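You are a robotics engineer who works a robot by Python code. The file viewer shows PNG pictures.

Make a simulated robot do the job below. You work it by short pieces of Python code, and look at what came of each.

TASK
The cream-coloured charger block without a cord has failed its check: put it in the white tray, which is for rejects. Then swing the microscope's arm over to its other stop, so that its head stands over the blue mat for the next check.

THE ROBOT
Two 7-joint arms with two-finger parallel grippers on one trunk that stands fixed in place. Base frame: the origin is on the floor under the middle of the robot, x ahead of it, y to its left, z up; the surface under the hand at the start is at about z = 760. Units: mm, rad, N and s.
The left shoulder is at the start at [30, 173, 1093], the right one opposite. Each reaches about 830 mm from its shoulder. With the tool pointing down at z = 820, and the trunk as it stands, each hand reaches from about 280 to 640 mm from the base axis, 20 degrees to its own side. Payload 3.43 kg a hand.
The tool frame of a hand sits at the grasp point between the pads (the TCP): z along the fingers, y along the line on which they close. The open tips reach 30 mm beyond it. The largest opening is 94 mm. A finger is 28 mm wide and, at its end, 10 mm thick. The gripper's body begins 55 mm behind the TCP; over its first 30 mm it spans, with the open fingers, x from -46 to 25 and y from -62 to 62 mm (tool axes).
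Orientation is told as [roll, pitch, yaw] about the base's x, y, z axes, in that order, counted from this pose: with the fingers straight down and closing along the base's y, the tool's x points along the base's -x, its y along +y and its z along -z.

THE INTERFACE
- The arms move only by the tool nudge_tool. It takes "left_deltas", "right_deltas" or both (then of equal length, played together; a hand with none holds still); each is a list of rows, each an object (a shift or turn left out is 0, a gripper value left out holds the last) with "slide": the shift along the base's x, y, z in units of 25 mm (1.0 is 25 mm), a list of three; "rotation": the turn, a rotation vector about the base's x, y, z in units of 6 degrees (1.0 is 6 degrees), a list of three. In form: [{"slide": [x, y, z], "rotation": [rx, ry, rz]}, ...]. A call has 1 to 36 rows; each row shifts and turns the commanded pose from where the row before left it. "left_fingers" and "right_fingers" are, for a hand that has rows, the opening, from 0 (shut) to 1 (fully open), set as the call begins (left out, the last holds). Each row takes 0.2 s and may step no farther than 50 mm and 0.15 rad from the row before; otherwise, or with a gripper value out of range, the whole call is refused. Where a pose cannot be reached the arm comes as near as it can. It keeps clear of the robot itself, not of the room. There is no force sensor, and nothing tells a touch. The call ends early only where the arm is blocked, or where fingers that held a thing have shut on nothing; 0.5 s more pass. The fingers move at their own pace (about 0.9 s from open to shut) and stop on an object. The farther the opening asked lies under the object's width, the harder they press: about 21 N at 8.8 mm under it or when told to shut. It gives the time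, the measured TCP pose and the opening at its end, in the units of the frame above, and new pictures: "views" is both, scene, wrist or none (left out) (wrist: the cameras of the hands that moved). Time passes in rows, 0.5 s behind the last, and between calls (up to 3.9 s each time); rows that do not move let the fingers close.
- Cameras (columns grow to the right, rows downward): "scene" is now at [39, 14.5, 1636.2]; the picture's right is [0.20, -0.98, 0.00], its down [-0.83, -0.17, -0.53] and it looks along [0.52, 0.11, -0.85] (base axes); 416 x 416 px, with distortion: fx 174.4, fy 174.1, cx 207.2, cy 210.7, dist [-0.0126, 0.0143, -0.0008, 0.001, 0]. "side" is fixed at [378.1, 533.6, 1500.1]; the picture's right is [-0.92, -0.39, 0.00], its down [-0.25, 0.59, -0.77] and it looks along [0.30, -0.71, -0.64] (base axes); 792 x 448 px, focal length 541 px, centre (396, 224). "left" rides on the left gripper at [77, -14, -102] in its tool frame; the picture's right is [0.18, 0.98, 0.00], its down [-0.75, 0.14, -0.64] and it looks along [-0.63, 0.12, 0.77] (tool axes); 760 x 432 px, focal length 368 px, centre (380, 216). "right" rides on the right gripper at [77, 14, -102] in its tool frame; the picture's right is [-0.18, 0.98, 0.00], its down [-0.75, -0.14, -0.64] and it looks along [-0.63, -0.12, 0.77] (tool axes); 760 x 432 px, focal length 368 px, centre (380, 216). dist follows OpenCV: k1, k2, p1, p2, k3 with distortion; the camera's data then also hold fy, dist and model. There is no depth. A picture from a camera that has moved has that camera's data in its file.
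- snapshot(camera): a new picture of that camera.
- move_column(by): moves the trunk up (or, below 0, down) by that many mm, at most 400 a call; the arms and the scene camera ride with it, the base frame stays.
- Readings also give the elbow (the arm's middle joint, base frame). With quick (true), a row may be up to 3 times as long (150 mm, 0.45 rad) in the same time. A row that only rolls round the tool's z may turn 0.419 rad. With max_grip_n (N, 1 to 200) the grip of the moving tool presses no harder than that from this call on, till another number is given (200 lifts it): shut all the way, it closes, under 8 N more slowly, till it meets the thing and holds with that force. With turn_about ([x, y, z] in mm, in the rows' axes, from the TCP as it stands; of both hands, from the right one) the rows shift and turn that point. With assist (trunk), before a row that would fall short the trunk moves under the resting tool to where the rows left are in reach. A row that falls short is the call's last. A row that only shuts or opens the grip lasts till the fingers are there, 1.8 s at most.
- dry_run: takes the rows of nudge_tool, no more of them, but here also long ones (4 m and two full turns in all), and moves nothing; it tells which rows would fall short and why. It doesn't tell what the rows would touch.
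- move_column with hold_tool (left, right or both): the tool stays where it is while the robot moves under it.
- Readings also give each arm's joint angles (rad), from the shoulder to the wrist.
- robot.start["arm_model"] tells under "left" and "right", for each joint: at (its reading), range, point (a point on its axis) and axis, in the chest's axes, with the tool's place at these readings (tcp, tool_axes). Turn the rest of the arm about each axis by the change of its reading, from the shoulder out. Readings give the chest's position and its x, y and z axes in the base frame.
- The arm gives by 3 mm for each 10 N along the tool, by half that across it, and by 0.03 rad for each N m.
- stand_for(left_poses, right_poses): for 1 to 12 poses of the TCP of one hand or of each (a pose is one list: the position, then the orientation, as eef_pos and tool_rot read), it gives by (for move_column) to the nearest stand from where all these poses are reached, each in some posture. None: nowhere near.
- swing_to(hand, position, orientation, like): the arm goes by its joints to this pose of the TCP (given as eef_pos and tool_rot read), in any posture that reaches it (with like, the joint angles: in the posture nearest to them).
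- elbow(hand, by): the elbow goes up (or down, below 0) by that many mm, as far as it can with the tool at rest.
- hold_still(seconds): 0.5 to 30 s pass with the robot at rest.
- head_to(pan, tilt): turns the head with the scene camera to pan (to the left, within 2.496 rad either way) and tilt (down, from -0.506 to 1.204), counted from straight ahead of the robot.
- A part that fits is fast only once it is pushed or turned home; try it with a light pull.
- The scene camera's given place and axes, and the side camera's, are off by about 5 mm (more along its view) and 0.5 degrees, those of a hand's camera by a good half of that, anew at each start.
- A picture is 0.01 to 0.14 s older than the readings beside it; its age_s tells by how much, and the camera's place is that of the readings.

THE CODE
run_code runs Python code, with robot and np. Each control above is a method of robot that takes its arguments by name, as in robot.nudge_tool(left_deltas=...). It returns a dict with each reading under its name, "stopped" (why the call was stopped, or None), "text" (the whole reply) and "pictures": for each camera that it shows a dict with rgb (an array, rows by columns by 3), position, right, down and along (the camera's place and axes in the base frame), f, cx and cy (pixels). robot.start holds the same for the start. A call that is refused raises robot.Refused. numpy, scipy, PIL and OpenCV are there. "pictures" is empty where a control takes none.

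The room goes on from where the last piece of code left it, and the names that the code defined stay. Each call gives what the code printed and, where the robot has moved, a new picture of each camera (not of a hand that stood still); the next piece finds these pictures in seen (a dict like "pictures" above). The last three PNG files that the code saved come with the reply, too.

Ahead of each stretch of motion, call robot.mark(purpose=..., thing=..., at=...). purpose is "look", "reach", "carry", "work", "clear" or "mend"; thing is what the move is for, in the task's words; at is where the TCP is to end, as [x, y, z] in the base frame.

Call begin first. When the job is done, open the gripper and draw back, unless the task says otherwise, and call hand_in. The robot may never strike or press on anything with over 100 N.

Request:
begin()

```text
The code runs in /workdir/runs/start0.
time_s: 0.0
left_eef_pos: [398.4, 162.1, 1179.2]
left_tool_rot: [-0.002, 0.0, 0.0]
left_gripper_width: 93.9
left_joint angles: [-0.239, 0.164, 0.065, 1.665, -0.347, 1.428, 0.372]
left_elbow: [114.2, 258.5, 1396.4]
right_eef_pos: [419.2, -207.9, 1134.1]
right_tool_rot: [0.0, -0.001, 0.0]
right_gripper_width: 94.0
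right_joint angles: [-0.101, 0.206, 0.038, 1.7, -0.368, 1.302, 0.25]
right_elbow: [130.7, -267.0, 1387.2]
trunk travel left (down, up): [-209.0, 201.0]
chest position: [1.2, -0.5, 1091.8]
chest axes: [[1.0, 0.0002, 0.0], [-0.0002, 1.0, 0.0], [0.0, 0.0, 1.0]]
head pan, tilt: [0.206, 1.016]
at 0 s; pictures: scene, right, left, side
```

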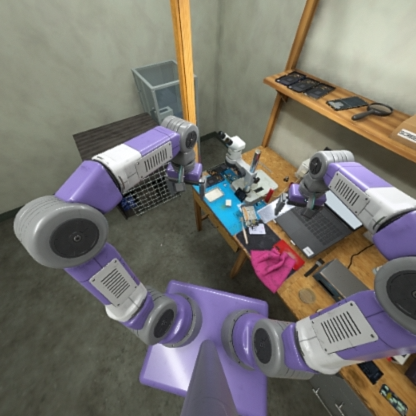

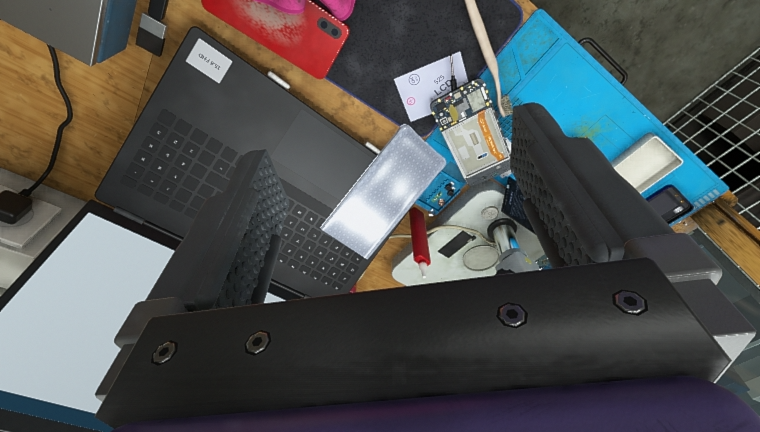

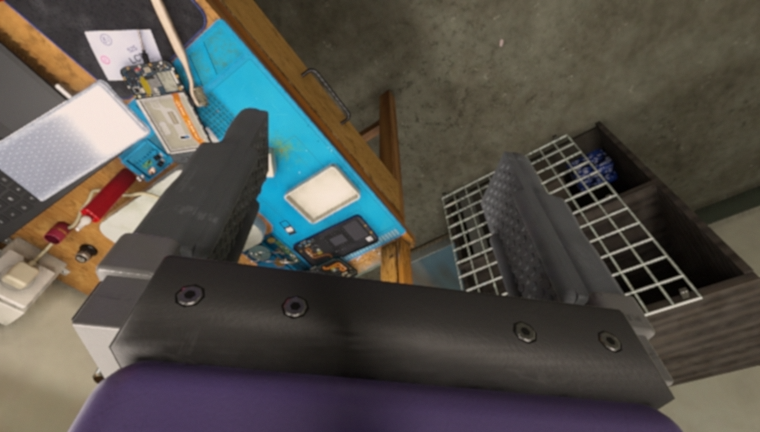

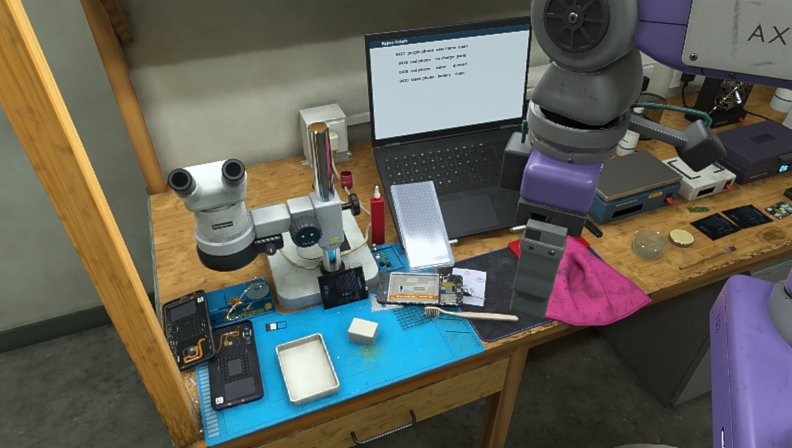

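```python
from PIL import Image
import cv2
S=robot.start
print(S.keys())
P=S['pictures']
for k,v in P.items():
    print(k,{a:b for a,b in v.items() if a!='rgb'})
print(S['arm_model'])
def crop(p,box,s,name):
    im=Image.fromarray(p['rgb']).crop(box); im=im.resize((im.width*s,im.height*s),Image.LANCZOS); im.save(name)
crop(P['side'],(140,100,460,440),4,'a.png')
crop(P['scene'],(170,110,310,250),7,'b.png')
```

```text
dict_keys(['stopped', 'text', 'time_s', 'left_eef_pos', 'left_tool_rot', 'left_gripper_width', 'left_joint angles', 'left_elbow', 'right_eef_pos', 'right_tool_rot', 'right_gripper_width', 'right_joint angles', 'right_elbow', 'trunk travel left (down, up)', 'chest position', 'chest axes', 'head pan, tilt', 'pictures', 'arm_model'])
scene {'position': array([  39. ,   14.5, 1636.2]), 'right': array([ 0.2046, -0.9788,  0.    ]), 'down': array([-0.8322, -0.1739, -0.5265]), 'along': array([ 0.5154,  0.1077, -0.8502]), 'f': 174.4, 'cx': 207.2, 'cy': 210.7, 'fy': 174.1, 'dist': array([-0.0126,  0.0143, -0.0008,  0.001 ,  0.    ]), 'model': 'radial', 'age_s': 0.049}
right {'position': array([ 343.1, -192.7, 1235.4]), 'right': array([0.1831, 0.9831, 0.001 ]), 'down': array([ 0.7532, -0.1409,  0.6425]), 'along': array([ 0.6318, -0.1168, -0.7663]), 'f': 367.7, 'cx': 380.0, 'cy': 216.0, 'age_s': 0.053}
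left {'position': array([ 321.3,  146.8, 1281.9]), 'right': array([-0.1832,  0.983 ,  0.0025]), 'down': array([0.7543, 0.1389, 0.6417]), 'along': array([ 0.6305,  0.1195, -0.7669]), 'f': 367.7, 'cx': 380.0, 'cy': 216.0, 'age_s': 0.03}
side {'position': array([ 378.1,  533.6, 1500.1]), 'right': array([-0.9214, -0.3885,  0.    ]), 'down': array([-0.2497,  0.5921, -0.7662]), 'along': array([ 0.2977, -0.706 , -0.6426]), 'f': 541.0, 'cx': 396.0, 'cy': 224.0, 'age_s': 0.044}
{'left': {'at': [-0.23841, 0.16476, 0.06388, 1.66592, -0.34767, 1.42855, 0.37228], 'range': [[-2.25147, 2.25147], [-1.46608, 2.05949], [-2.56563, 2.56563], [0.03491, 2.56563], [-2.86234, 2.86234], [-2.00713, 2.00713], [-3.00197, 3.00197]], 'point': [[30.0, 119.2, -148.5], [30.0, 173.4, 0.0], [45.4, 202.6, 90.9], [114.8, 259.0, 301.2], [211.4, 234.2, 320.7], [398.1, 161.4, 292.0], [398.1, 161.4, 222.0]], 'axis': [[0.0, 0.3429, 0.9394], [0.2361, 0.9128, -0.3332], [-0.1595, -0.3019, -0.9399], [0.2969, 0.8934, -0.3373], [-0.9221, 0.36, 0.1418], [0.3637, 0.9315, 0.0], [0.0, 0.0, 1.0]], 'slides': [False, False, False, False, False, False, False], 'tcp': [398.0, 161.4, 87.0], 'tool_axes': [[-1.0, -0.0001, 0.0], [-0.0001, 1.0, 0.0], [0.0, 0.0, -1.0]]}, 'right': {'at': [-0.10123, 0.20682, 0.03787, 1.70082, -0.36792, 1.30271, 0.24888], 'range': [[-2.25147, 2.25147], [-1.46608, 2.05949], [-2.56563, 2.56563], [0.03491, 2.56563], [-2.86234, 2.86234], [-2.00713, 2.00713], [-3.00197, 3.00197]], 'point': [[30.0, -119.2, -148.5], [30.0, -173.4, 0.0], [49.8, -204.0, 89.6], [130.3, -268.3, 293.5], [230.9, -255.9, 300.2], [420.0, -207.7, 246.6], [420.0, -207.7, 176.6]], 'axis': [[0.0, 0.3429, -0.9394], [-0.1011, 0.9346, 0.3411], [0.2043, -0.3161, 0.9265], [-0.1378, 0.9277, 0.3469], [0.9345, 0.2378, -0.2648], [-0.2466, 0.9691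, 0.0001], [0.0, 0.0001, -1.0]], 'slides': [False, False, False, False, False, False, False], 'tcp': [420.0, -207.7, 41.6], 'tool_axes': [[-1.0, -0.0002, 0.0], [-0.0002, 1.0, 0.0001], [0.0, 0.0001, -1.0]]}}
at 0 s; pictures: a.png, b.png
```

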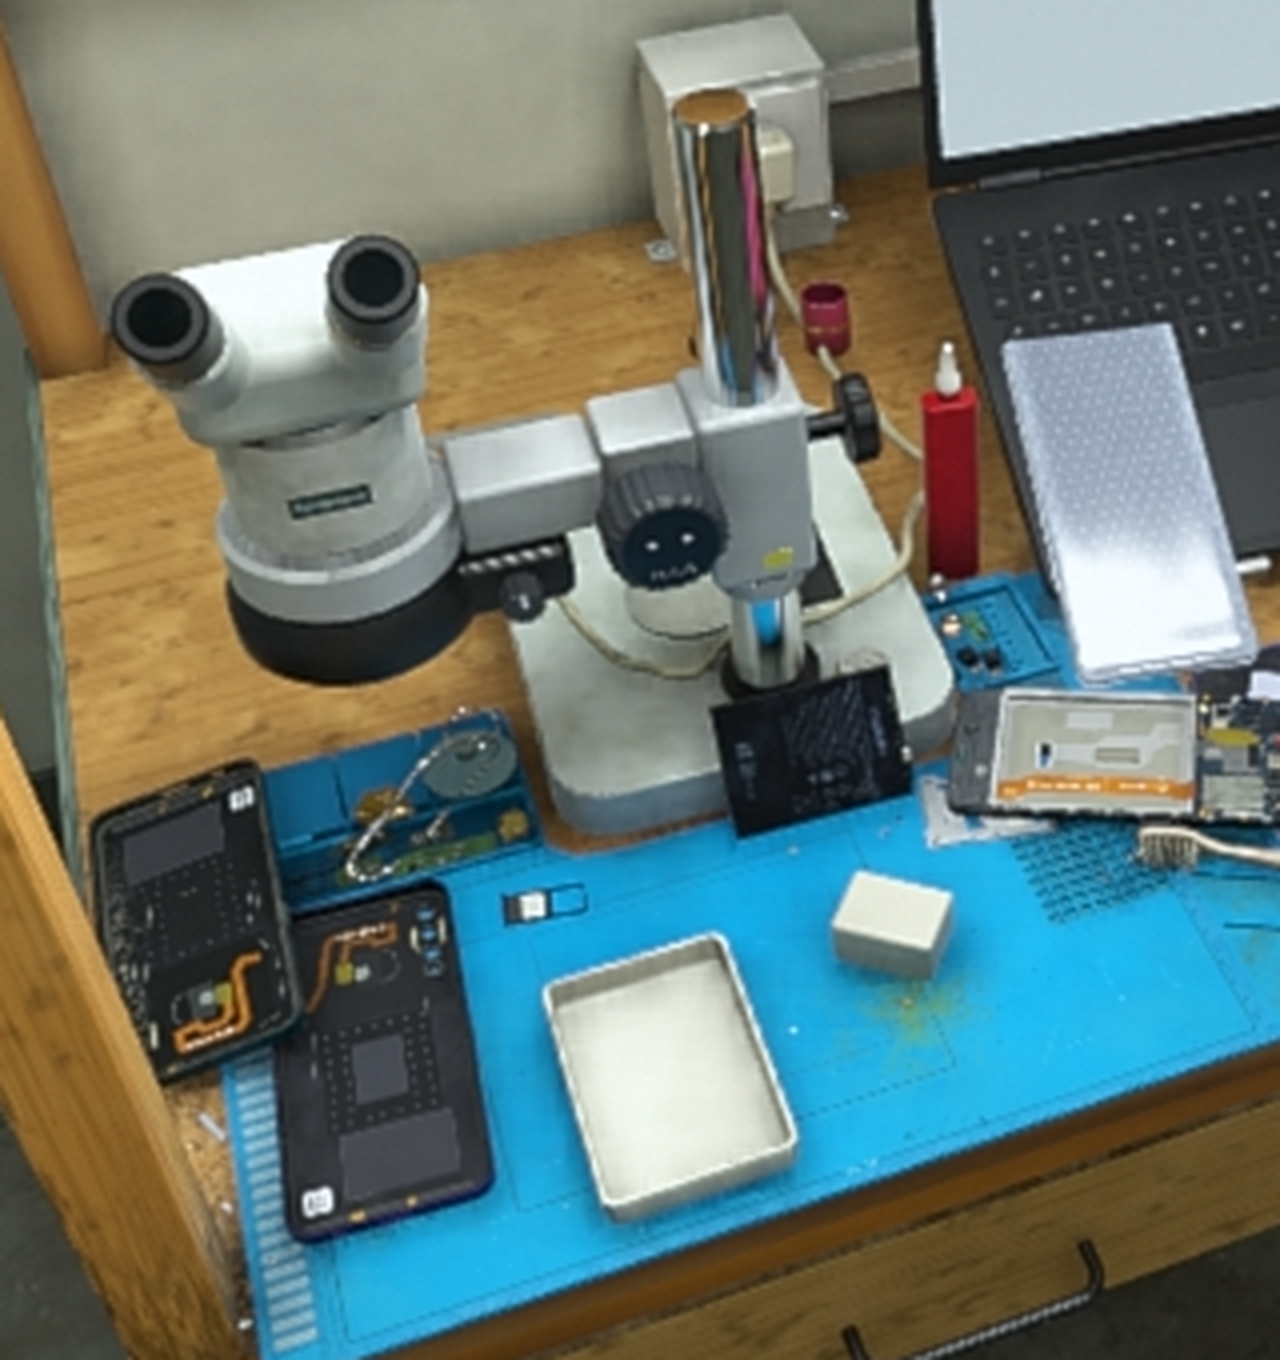

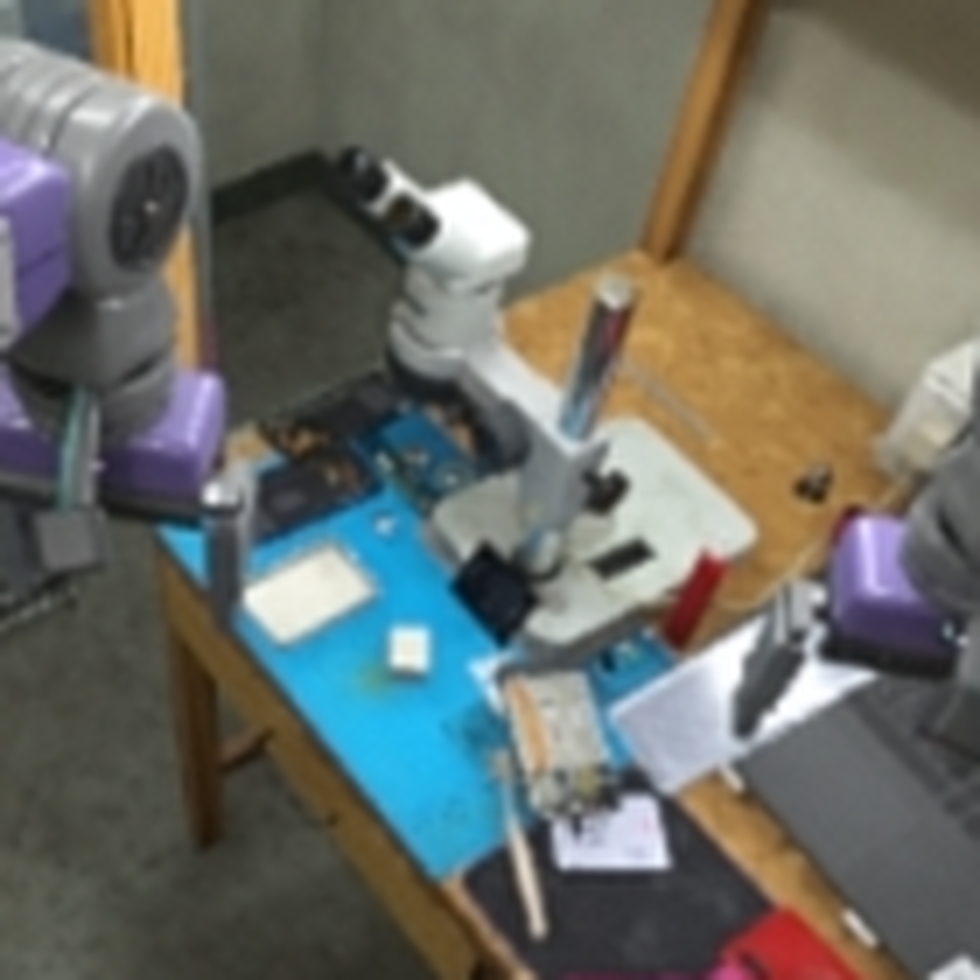

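```python
def ray(p,u,v):
    if 'dist' in p:
        K=np.array([[p['f'],0,p['cx']],[0,p['fy'],p['cy']],[0,0,1]])
        x,y=cv2.undistortPoints(np.array([[[u,v]]],float),K,np.array(p['dist']))[0,0]
    else:
        x=(u-p['cx'])/p['f']; y=(v-p['cy'])/p['f']
    d=p['along']+x*p['right']+y*p['down']
    return np.array(p['position'],float), d/np.linalg.norm(d)
def onz(p,u,v,z):
    o,d=ray(p,u,v); return o+d*(z-o[2])/d[2]
def tri(obs):
    A=np.zeros((3,3));b=np.zeros(3);R=[]
    for p,u,v in obs:
        o,d=ray(p,u,v);M=np.eye(3)-np.outer(d,d);A+=M;b+=M@o;R.append((o,M))
    x=np.linalg.solve(A,b)
    return x.round(1),[round(float(np.linalg.norm(M@(x-o))),1) for o,M in R]
def proj(p,X):
    X=np.array(X,float)-p['position']; z=X@p['along']; x=X@p['right']/z; y=X@p['down']/z
    if 'dist' in p:
        k1,k2,p1,p2,k3=p['dist'];r=x*x+y*y;s=1+k1*r+k2*r*r
        x,y=x*s+2*p1*x*y+p2*(r+2*x*x), y*s+p1*(r+2*y*y)+2*p2*x*y
    return np.array([p['cx']+p['f']*x,p['cy']+p.get('fy',p['f'])*y])
sd=P['side'];sc=P['scene']
A=lambda u,v:(sd,140+u/4,100+v/4)
B=lambda u,v:(sc,170+u/7,110+v/7)
print('block top',tri([A(893,910),B(409,646)]))
print('post top',tri([A(714,107),B(615,292)]))
print('tray c',tri([A(670,1070),B(308,592),(P['left'],322,194)]))
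print('eyepiece L',tri([A(158,318),B(357,163)]))
print('eyepiece R',tri([A(373,280),B(405,212)]))
for n,(u,v) in dict(t1=(545,988),t2=(722,932),t3=(798,1143),t4=(610,1210)).items(): print(n,onz(*A(u,v),780).round())
for u,v in [(858,870),(953,893),(930,950),(832,925)]: print(onz(*A(u,v),790).round())
crop(P['left'],(130,60,430,290),4,'a.png')
crop(P['right'],(380,80,730,300),4,'b.png')
crop(P['side'],(0,0,792,448),2,'c.png')
```

```text
block top (array([656.4,   9.5, 767.9]), [5.4, 5.4])
post top (array([ 762.1,  -85.4, 1079.8]), [8.3, 8.3])
tray c (array([709.1, 112.6, 760.2]), [3.9, 11.7, 9.9])
eyepiece L (array([ 859.5,  111.1, 1084.6]), [7.3, 7.3])
eyepiece R (array([ 806.2,   67.6, 1086.8]), [6.8, 6.8])
t1 [770. 106. 780.]
t2 [718.  52. 780.]
t3 [642. 130. 780.]
t4 [693. 183. 780.]
[676.   8. 790.]
[634.   4. 790.]
[630.  34. 790.]
[673.  38. 790.]
at 0 s; pictures: a.png, b.png, c.png
```

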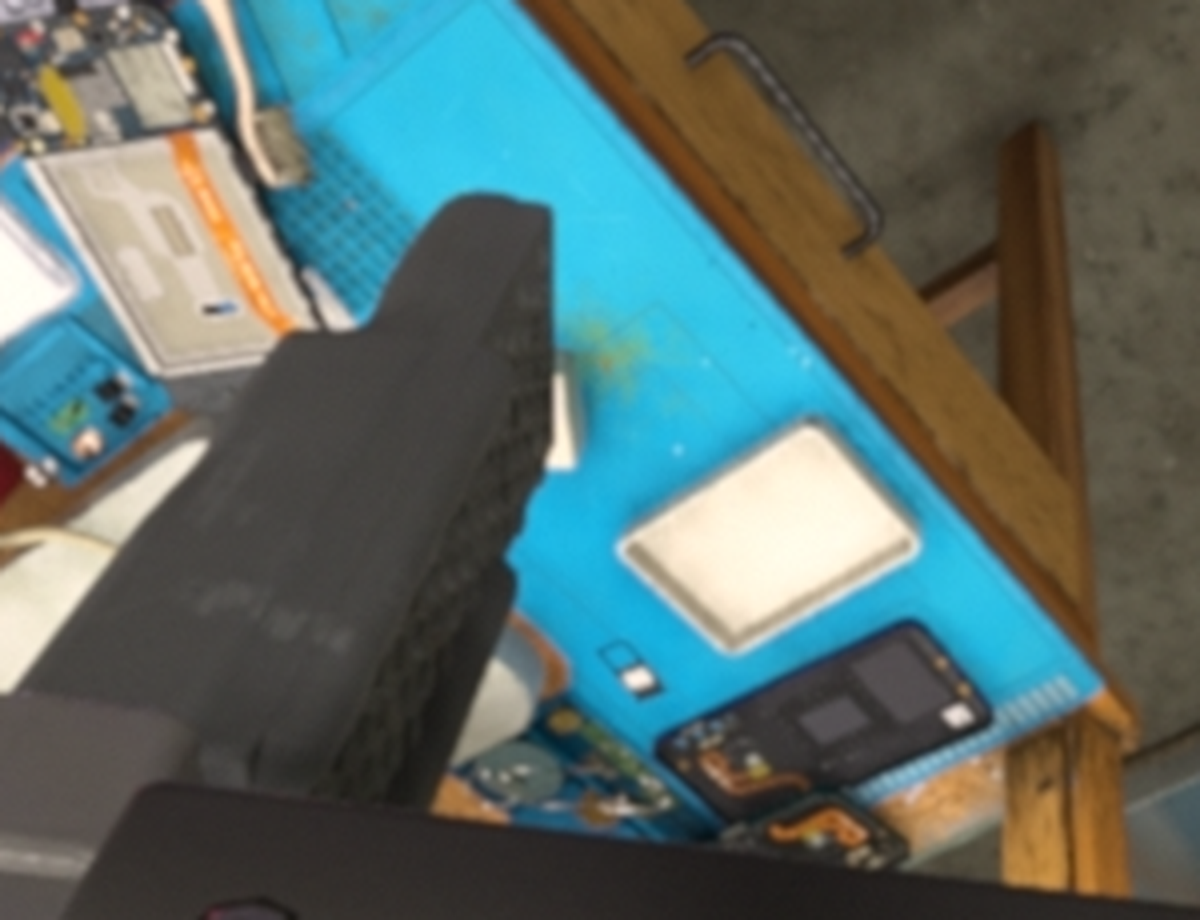

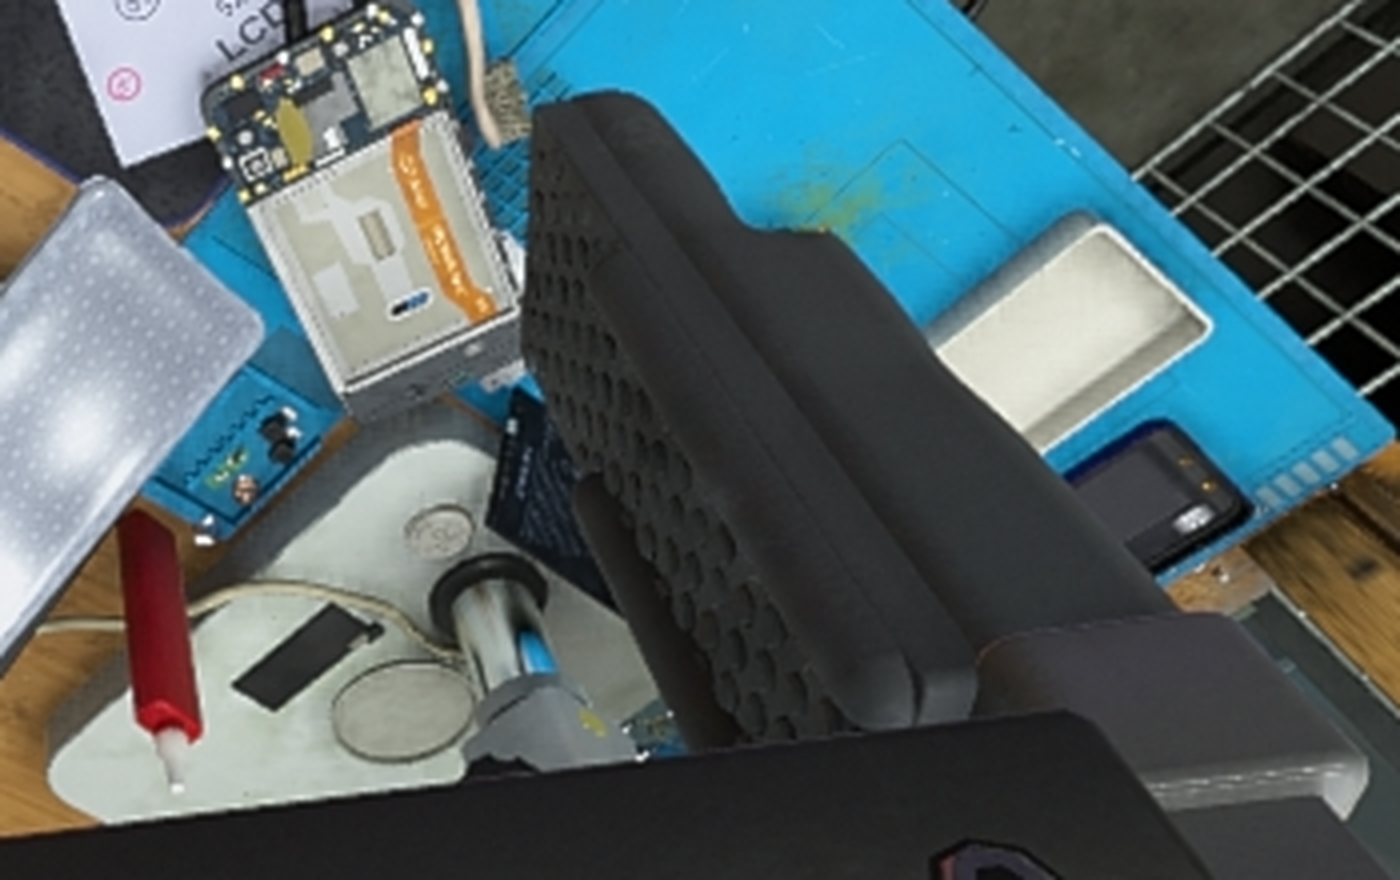

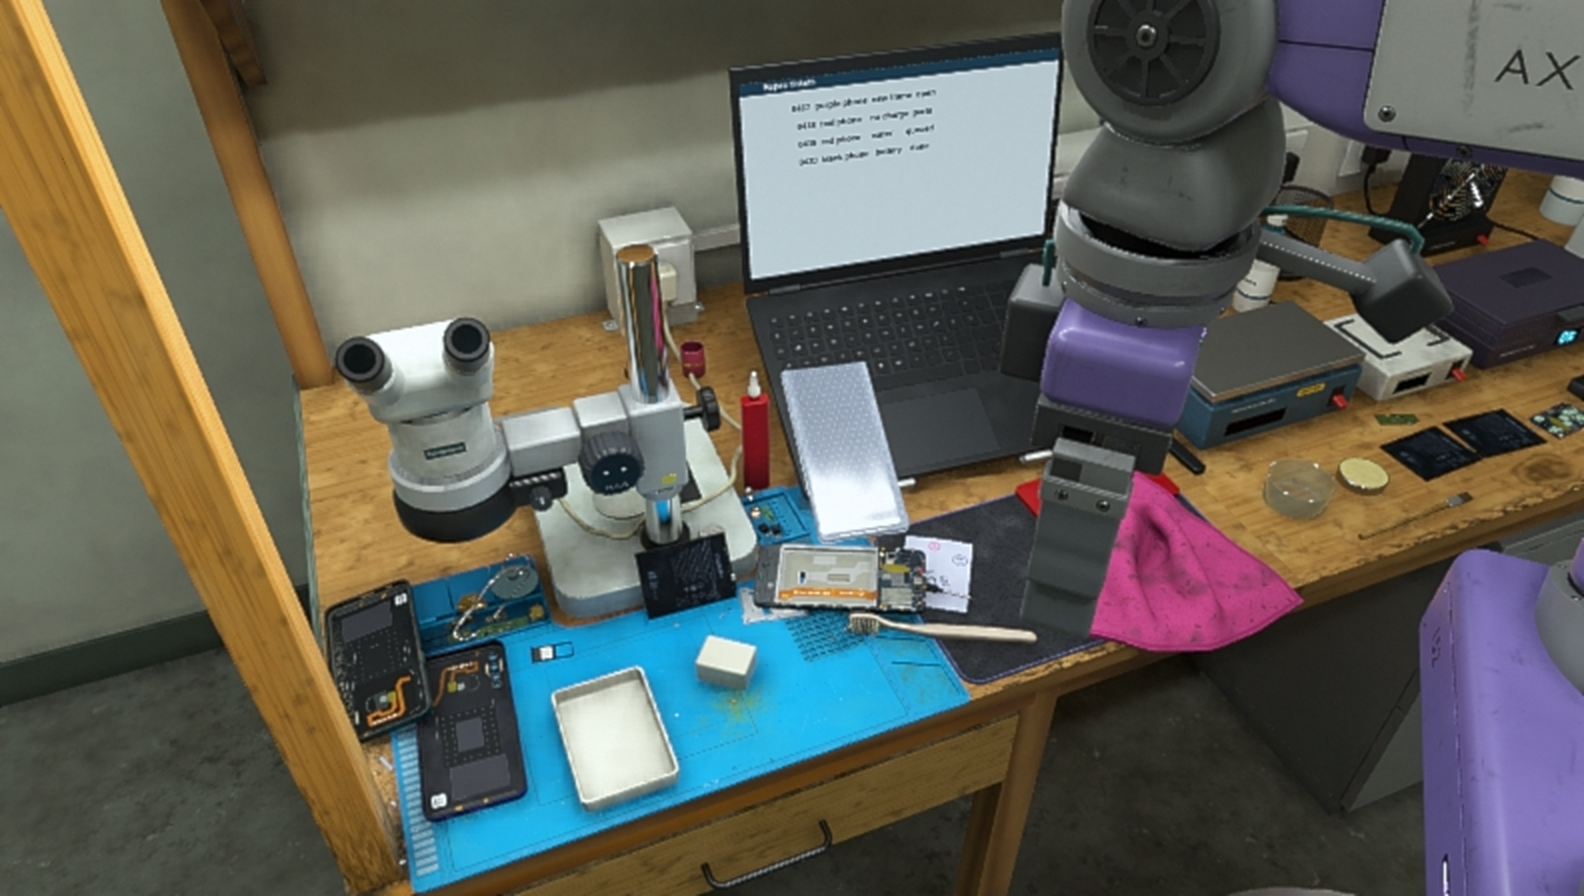

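```python
L=lambda u,v:(P['left'],130+u/4,60+v/4)
R=lambda u,v:(P['right'],380+u/4,80+v/4)
C=lambda u,v:(sd,u/2,v/2)
pts=dict(t4=[A(610,1207),L(915,545),R(1210,325)],t3=[A(795,1141),L(815,428),R(1105,227)],t2=[A(720,935),L(621,547)],t1=[A(547,990),L(732,650)],
spot=[A(794,1029),L(677,450)],matc=[C(413,892),L(1105,688),R(1395,440)],qr=[A(317,1200),L(958,716),R(1191,519)],sim=[A(533,905),L(637,678),B(385,523)],
tip=[A(947,347),R(177,786)],ring=[A(770,675),R(488,600)],coin=[A(862,660),R(440,530)],blue=[A(1045,755),L(220,309),R(410,304)],cop=[A(950,626),L(88,440),R(245,489)])
for k,v in pts.items(): print(k,tri(v))
# upright wood post at bench corner, etc.
print('bench front',onz(*C(413,892),760).round(),onz(*C(970,700),760).round(),onz(*C(1584,500),760).round())
print('upright foot',onz(*C(400,880),760).round(),onz(*C(345,890),760).round())
print('back corner',onz(*C(300,388),760).round())
for z in (900,930,960,990,1020): print(z,'head ring',onz(*A(340,540),z).round(),onz(*B(447,335),z).round())
```

```text
t4 (array([694.3, 181.8, 782.7]), [1.9, 1.0, 0.9])
t3 (array([643.4, 132.6, 785.2]), [1.9, 1.0, 2.0])
t2 (array([713.7,  60.1, 789.1]), [0.2, 0.2])
t1 (array([766.2, 109.3, 785.2]), [0.0, 0.0])
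spot (array([671.1,  79.2, 773.1]), [0.9, 0.9])
matc (array([775.3, 283.1, 767.5]), [0.6, 0.9, 1.5])
qr (array([803. , 216.9, 769.2]), [0.7, 0.6, 0.8])
sim (array([809.7,  57.7, 753.6]), [4.1, 10.1, 12.4])
tip (array([ 727.9, -203.2,  907.8]), [0.7, 0.7])
ring (array([761.7, -73.2, 801.8]), [2.4, 2.4])
coin (array([722.6, -93.1, 804.8]), [0.5, 0.5])
blue (array([636.4, -96.3, 776.1]), [2.9, 2.3, 2.3])
cop (array([ 712.3, -160.8,  771.9]), [2.0, 2.3, 2.5])
bench front [779. 281. 760.] [457. -36. 760.] [ -45. -514.  760.]
upright foot [793. 277. 760.] [824. 298. 760.]
back corner [1279. -160.  760.]
900 head ring [910.  13. 900.] [891.  26. 900.]
930 head ring [884.  39. 930.] [857.  26. 930.]
960 head ring [857.  65. 960.] [822.  25. 960.]
990 head ring [831.  91. 990.] [787.  25. 990.]
1020 head ring [ 804.  117. 1020.] [ 752.   24. 1020.]
at 0 s; pictures: none, as the robot has not moved
```

```python
from scipy.spatial.transform import Rotation as Rot
from scipy.optimize import least_squares
crop(P['side'],(160,110,380,320),6,'a.png')
crop(P['scene'],(210,125,290,215),12,'b.png')
# average several snapshots for less grain
ims=[robot.snapshot(camera='side') for i in range(1)]
print(ims[0].keys())
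for z in (1060,1070,1080,1090): print(z,onz(*A(714,107),z).round(1))
a=onz(*A(455,480),980);b=onz(*A(598,455),980);print(a,b,np.degrees(np.arctan2(*(a-b)[[1,0]])))
a=onz(*A(445,440),980);b=onz(*A(582,415),980);print(a,b,np.degrees(np.arctan2(*(a-b)[[1,0]])))
for pitch in (-0.4,-0.5,-0.6,-0.7):
    for yaw in (0.1,0.35,0.55,0.78):
        r=robot.stand_for(left_poses=[[645,21,795,0,pitch,0.1],[697,117,800,0,pitch,yaw]])
        print(pitch,yaw,r['text'])
```

```text
dict_keys(['stopped', 'text', 'taken', 'pictures'])
1060 [ 791.8 -126.1 1060. ]
1070 [ 782.4 -111.1 1070. ]
1080 [ 773.   -96.1 1080. ]
1090 [ 763.6  -81.1 1090. ]
[820.5308259   36.94275337 980.        ] [778.73553808   3.02014565 980.        ] 39.06406691043945
[838.00277335  18.00722984 980.        ] [797.65951328 -16.05840646 980.        ] 40.17757122415906
-0.4 0.1 by: -100.0
-0.4 0.35 by: None
-0.4 0.55 by: None
-0.4 0.78 by: None
-0.5 0.1 by: -100.0
-0.5 0.35 by: -100.0
-0.5 0.55 by: None
-0.5 0.78 by: None
-0.6 0.1 by: -100.0
-0.6 0.35 by: -100.0
-0.6 0.55 by: -100.0
-0.6 0.78 by: None
-0.7 0.1 by: -100.0
-0.7 0.35 by: -100.0
-0.7 0.55 by: -100.0
-0.7 0.78 by: None
at 0 s; pictures: scene, side, a.png, b.png
```

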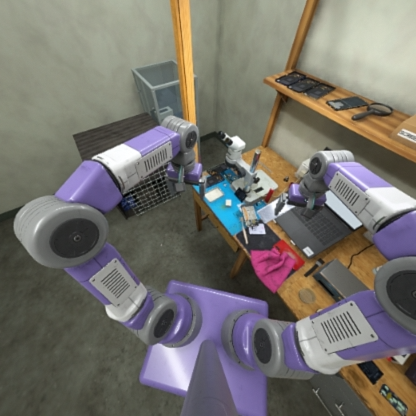

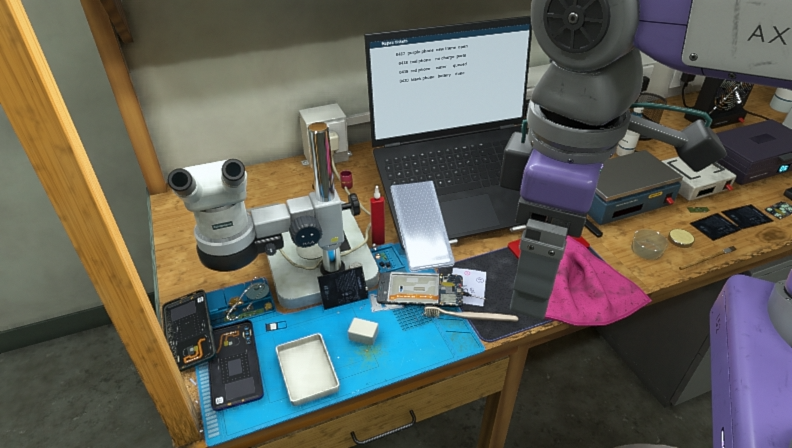

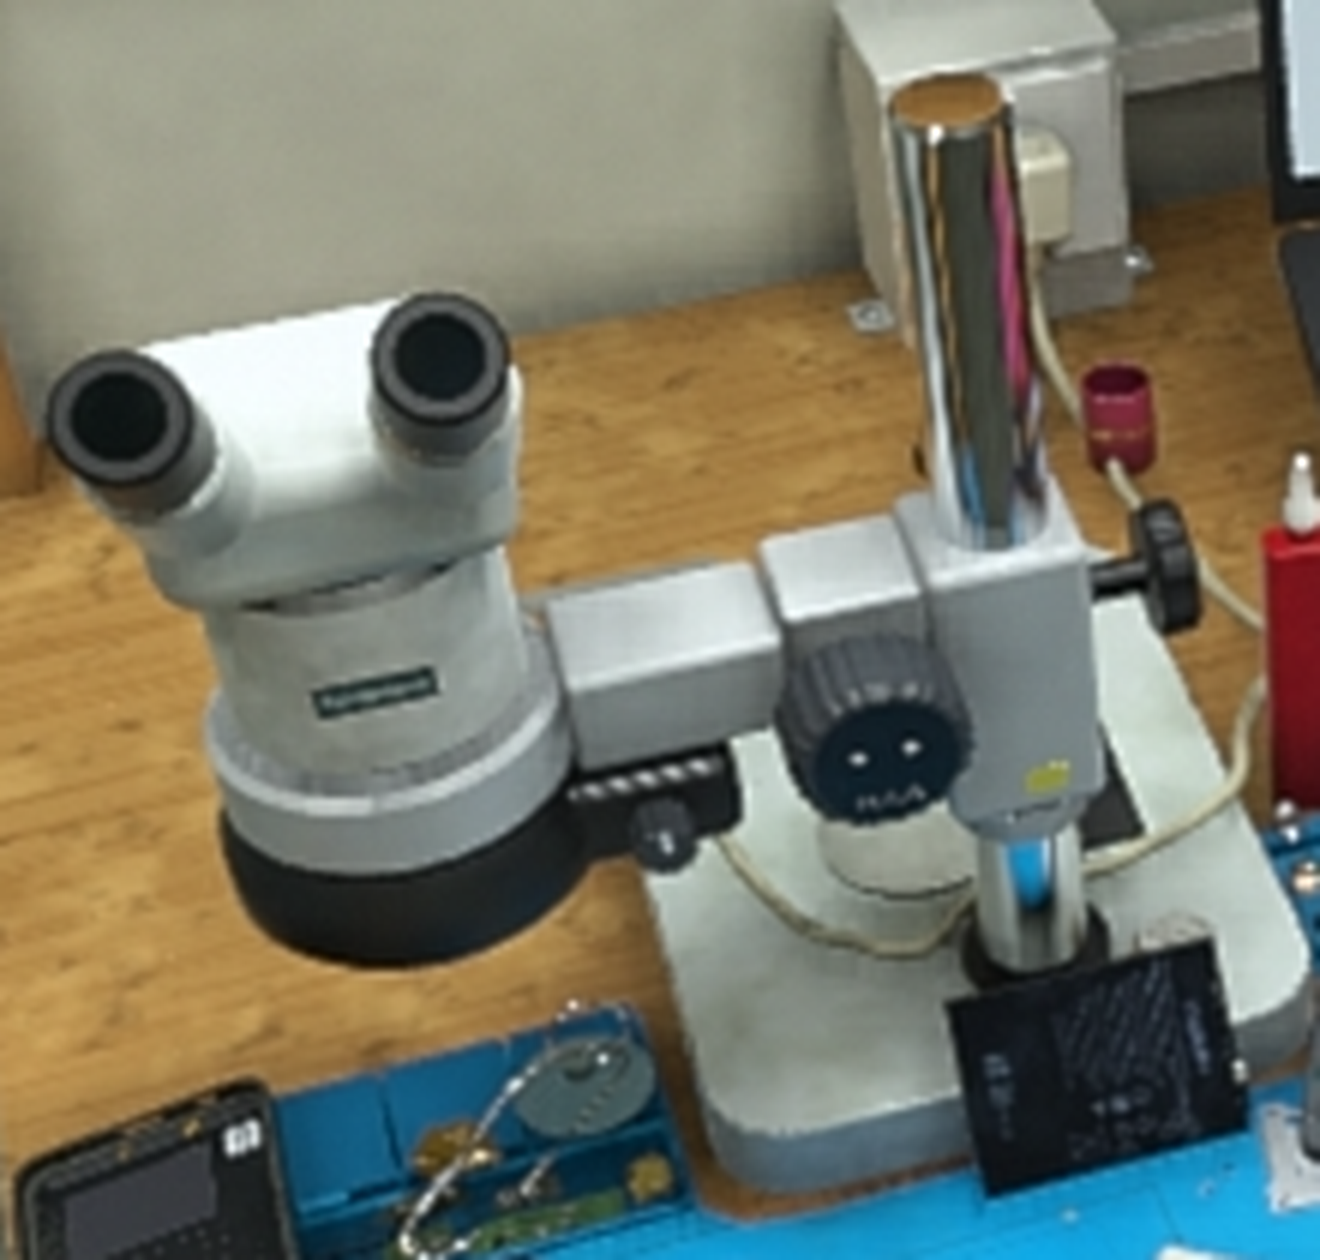

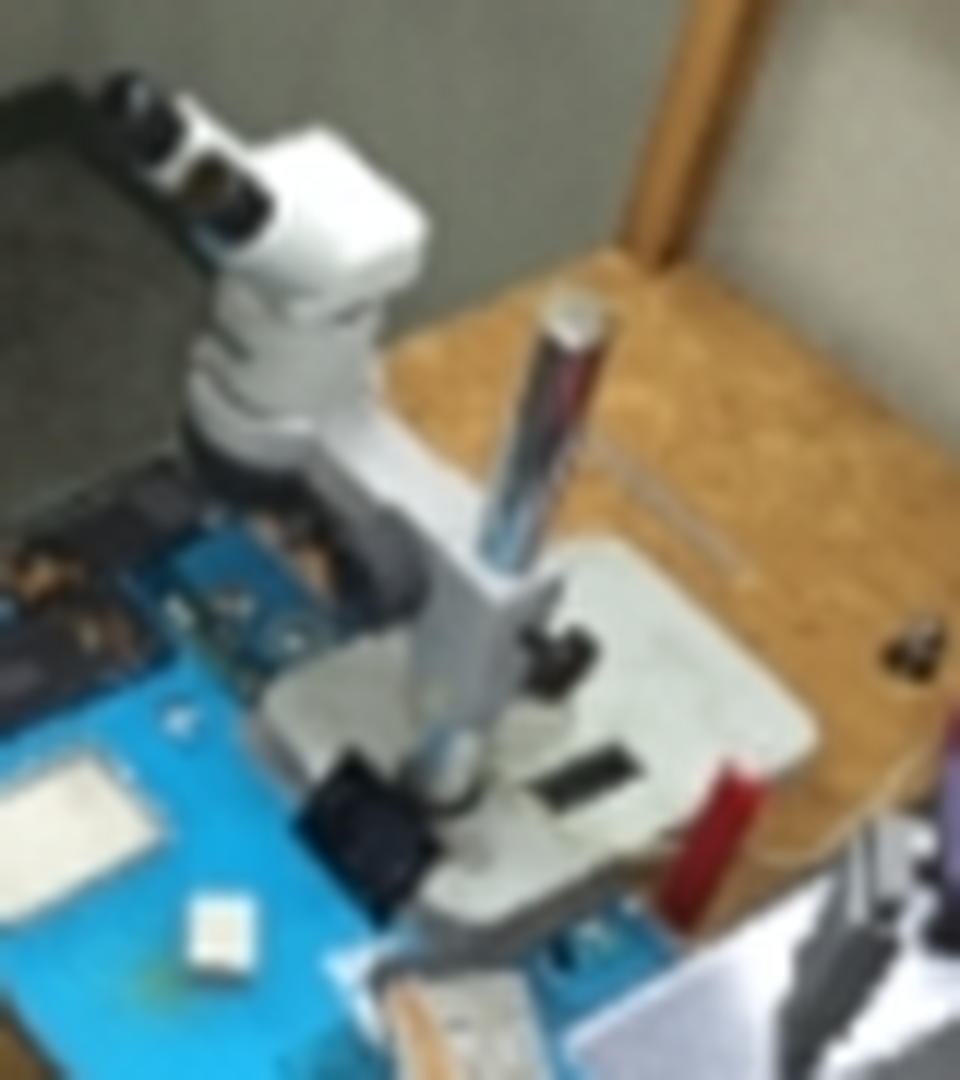

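```python
AM=S['arm_model']
def fk(hand,q,chest):
    m=AM[hand];Rm=np.eye(3);t=np.zeros(3);pts=[]
    for i in range(7):
        a=np.array(m['axis'][i]);p=np.array(m['point'][i])
        pts.append(Rm@p+t+chest)
        Ri=Rot.from_rotvec(a/np.linalg.norm(a)*(q[i]-m['at'][i])).as_matrix()
        t=t+Rm@(p-Ri@p);Rm=Rm@Ri
    return Rm@np.array(m['tcp'])+t+chest,Rm@np.array(m['tool_axes']).T,np.array(pts)
for e in (0.035,0.1,0.2,0.3,0.4,0.5,0.6):
    q=list(AM['left']['at']);q[3]=e
    _,_,pp=fk('left',q,np.zeros(3));print(e,np.linalg.norm(pp[5]-pp[1]).round(1))
R0=np.diag([-1.,1,-1])
def RM(rpy): return Rot.from_euler('xyz',rpy).as_matrix()@R0
def wd(pos,rpy,zs): 
    w=np.array(pos)-205*RM(rpy)[:,2]; return w.round(),np.linalg.norm(w-[31,173,zs]).round(1)
for zs in (1030,1010,990):
    print(zs,wd([646,21,805],[0,-.6,.1],zs),wd([697,118,807],[0,-.6,.5],zs),wd([800,58,1055],[0,-1.57,-.65],zs))
def rows_to(p0,r0,p1,r1,n,ease=True):
    p0=np.array(p0,float);p1=np.array(p1,float)
    rv=(Rot.from_euler('xyz',r1)*Rot.from_euler('xyz',r0).inv()).as_rotvec()
    t=np.linspace(0,1,n+1); s=(0.5*t+0.5*(3*t**2-2*t**3)) if ease else t
    return [{'slide':((p1-p0)*d/25).tolist(),'rotation':(np.degrees(rv)*d/6).tolist()} for d in np.diff(s)]
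# what the left camera would see on the way in
def camat(pos,rpy):
    Rm=RM(rpy);c=P['left'];Rs=RM(S['left_tool_rot']);T=Rm@Rs.T
    return dict(position=np.array(pos)+T@(c['position']-S['left_eef_pos']),right=T@c['right'],down=T@c['down'],along=T@c['along'],f=c['f'],cx=380,cy=216)
for pos,rpy in [([500,105,1010],[0,-.6,0]),([520,90,1000],[0,-.6,0.05]),([540,60,980],[0,-.6,0.1]),([595,16,880],[0,-.6,0.1])]:
    c=camat(pos,rpy);print(pos,[proj(c,X).round().tolist() for X in ([653,21,790],[705,120,780],[761,-76,800],[761,-76,1093],[806,68,1087],[860,111,1085],[891,33,940])])
```

```text
0.035 621.3
0.1 622.9
0.2 624.1
0.3 623.8
0.4 621.9
0.5 618.4
0.6 613.4
1030 (array([531.,   9., 974.]), np.float64(528.9)) (array([595.,  63., 976.]), np.float64(577.6)) (array([ 637.,  182., 1055.]), np.float64(606.4))
1010 (array([531.,   9., 974.]), np.float64(527.1)) (array([595.,  63., 976.]), np.float64(576.1)) (array([ 637.,  182., 1055.]), np.float64(607.6))
990 (array([531.,   9., 974.]), np.float64(526.1)) (array([595.,  63., 976.]), np.float64(575.3)) (array([ 637.,  182., 1055.]), np.float64(609.4))
[500, 105, 1010] [[286.0, 4.0], [386.0, 56.0], [206.0, 71.0], [131.0, 345.0], [296.0, 349.0], [334.0, 346.0], [292.0, 230.0]]
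[520, 90, 1000] [[292.0, -7.0], [394.0, 52.0], [198.0, 62.0], [114.0, 360.0], [294.0, 361.0], [332.0, 357.0], [286.0, 233.0]]
[540, 60, 980] [[319.0, -2.0], [419.0, 63.0], [207.0, 66.0], [117.0, 395.0], [307.0, 387.0], [343.0, 378.0], [293.0, 246.0]]
[595, 16, 880] [[380.0, 82.0], [488.0, 141.0], [224.0, 144.0], [111.0, 615.0], [350.0, 547.0], [386.0, 508.0], [321.0, 335.0]]
at 0 s; pictures: none, as the robot has not moved
```

```python
p0=S['left_eef_pos'];r0=S['left_tool_rot']
def chain(ws,n=1):
    out=[]
    for a,b in zip(ws[:-1],ws[1:]): out+=rows_to(a[0],a[1],b[0],b[1],n,False)
    return out
ws=[(p0,r0),([570,40,930],[0,-.6,.1]),([646,21,805],[0,-.6,.1]),([646,21,850],[0,-.6,.1]),([697,118,850],[0,-.6,.5]),([697,118,807],[0,-.6,.5]),([660,118,900],[0,-.7,.4]),([700,130,1055],[0,-1.5,-.6]),([800,58,1055],[0,-1.5,-.6])]
print(robot.dry_run(left_deltas=chain(ws,2))['text'])
for pos in ([780,70,1055],[790,64,1055],[800,58,1055]):
  for yaw in (-0.3,-0.5,-0.7):
    print(pos,yaw,wd(pos,[0,-1.5,yaw],1055)[1],robot.stand_for(left_poses=[pos+[0,-1.5,yaw]])['text'])
```

```text
every row is in reach
[780, 70, 1055] -0.3 555.5 by: 0.0
[780, 70, 1055] -0.5 569.8 by: 0.0
[780, 70, 1055] -0.7 593.5 by: None
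[790, 64, 1055] -0.3 565.9 by: 0.0
[790, 64, 1055] -0.5 579.8 by: 0.0
[790, 64, 1055] -0.7 603.2 by: None
[800, 58, 1055] -0.3 576.4 by: 0.0
[800, 58, 1055] -0.5 590.0 by: 0.0
[800, 58, 1055] -0.7 613.0 by: None
at 0 s; pictures: scene, side
```

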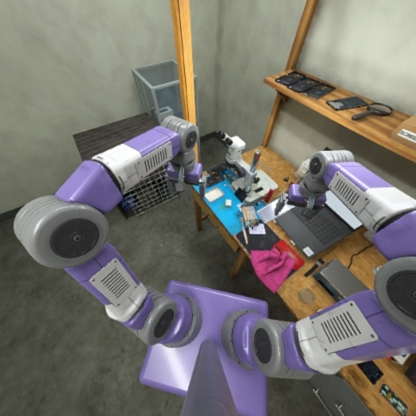

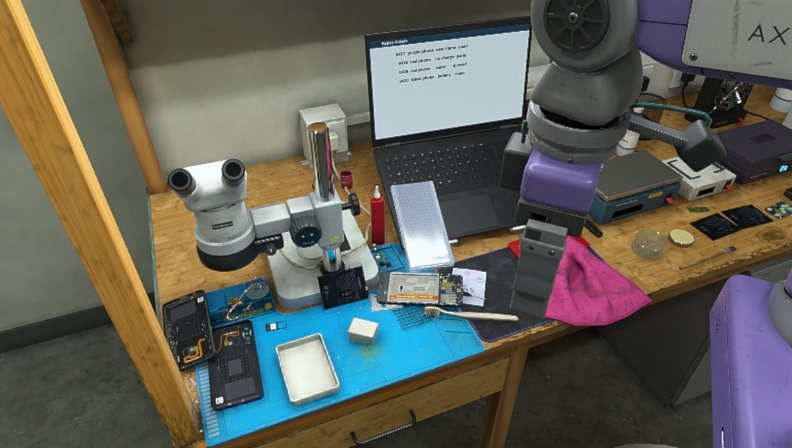

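```python
cur=dict(p=np.array(S['left_eef_pos'],float),r=np.array(S['left_tool_rot'],float))
def show(r):
    print(r['stopped'],[ (k,r[k]) for k in ('time_s','left_eef_pos','left_tool_rot','left_gripper_width','left_joint angles','left_elbow','chest position') if k in r])
def go(p,r,n,**kw):
    res=robot.nudge_tool(left_deltas=rows_to(cur['p'],cur['r'],p,r,n),**kw)
    cur['p']=np.array(p,float);cur['r']=np.array(r,float);show(res);return res
robot.mark(purpose='reach',thing='cream-coloured charger block',at=[595,16,880])
r1=go([595,16,880],[0,-.6,.1],15,left_fingers=0.66,views='both')
```

```text
None [('time_s', 3.5), ('left_eef_pos', [593.9, 13.4, 880.3]), ('left_tool_rot', [0.002, -0.599, 0.102]), ('left_gripper_width', 62.1), ('left_joint angles', [-0.654, 1.087, -0.489, 1.6, -1.002, 0.206, 1.45]), ('left_elbow', [277.0, 57.1, 1264.5]), ('chest position', [1.2, -0.4, 1091.8])]
at 4 s; pictures: scene, left, side
```

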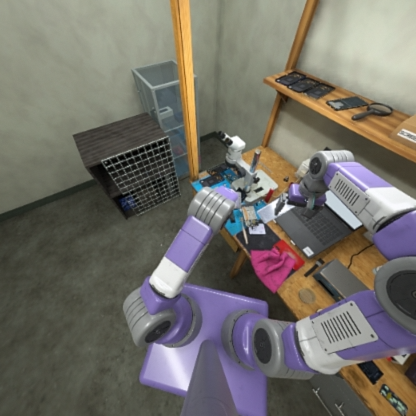

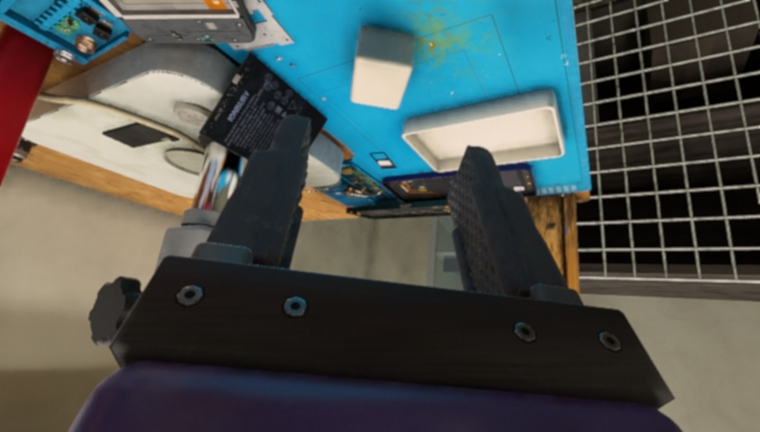

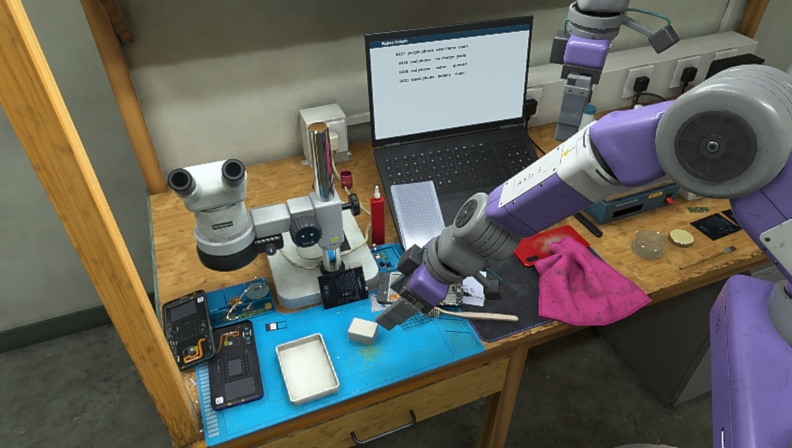

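```python
P1=dict(seen)
print({a:b for a,b in P1['left'].items() if a!='rgb'})
crop(P1['left'],(320,0,600,200),5,'a.png')
crop(P1['side'],(260,295,400,415),10,'b.png')
crop(P1['left'],(40,0,340,360),4,'c.png')
```

```text
{'position': array([474.6, -12.3, 921.5]), 'right': array([-0.2504,  0.9629, -0.1007]), 'down': array([0.2458, 0.1638, 0.9554]), 'along': array([ 0.9364,  0.2145, -0.2776]), 'f': 367.7, 'cx': 380.0, 'cy': 216.0, 'age_s': 0.042}
at 4 s; pictures: a.png, b.png, c.png
```

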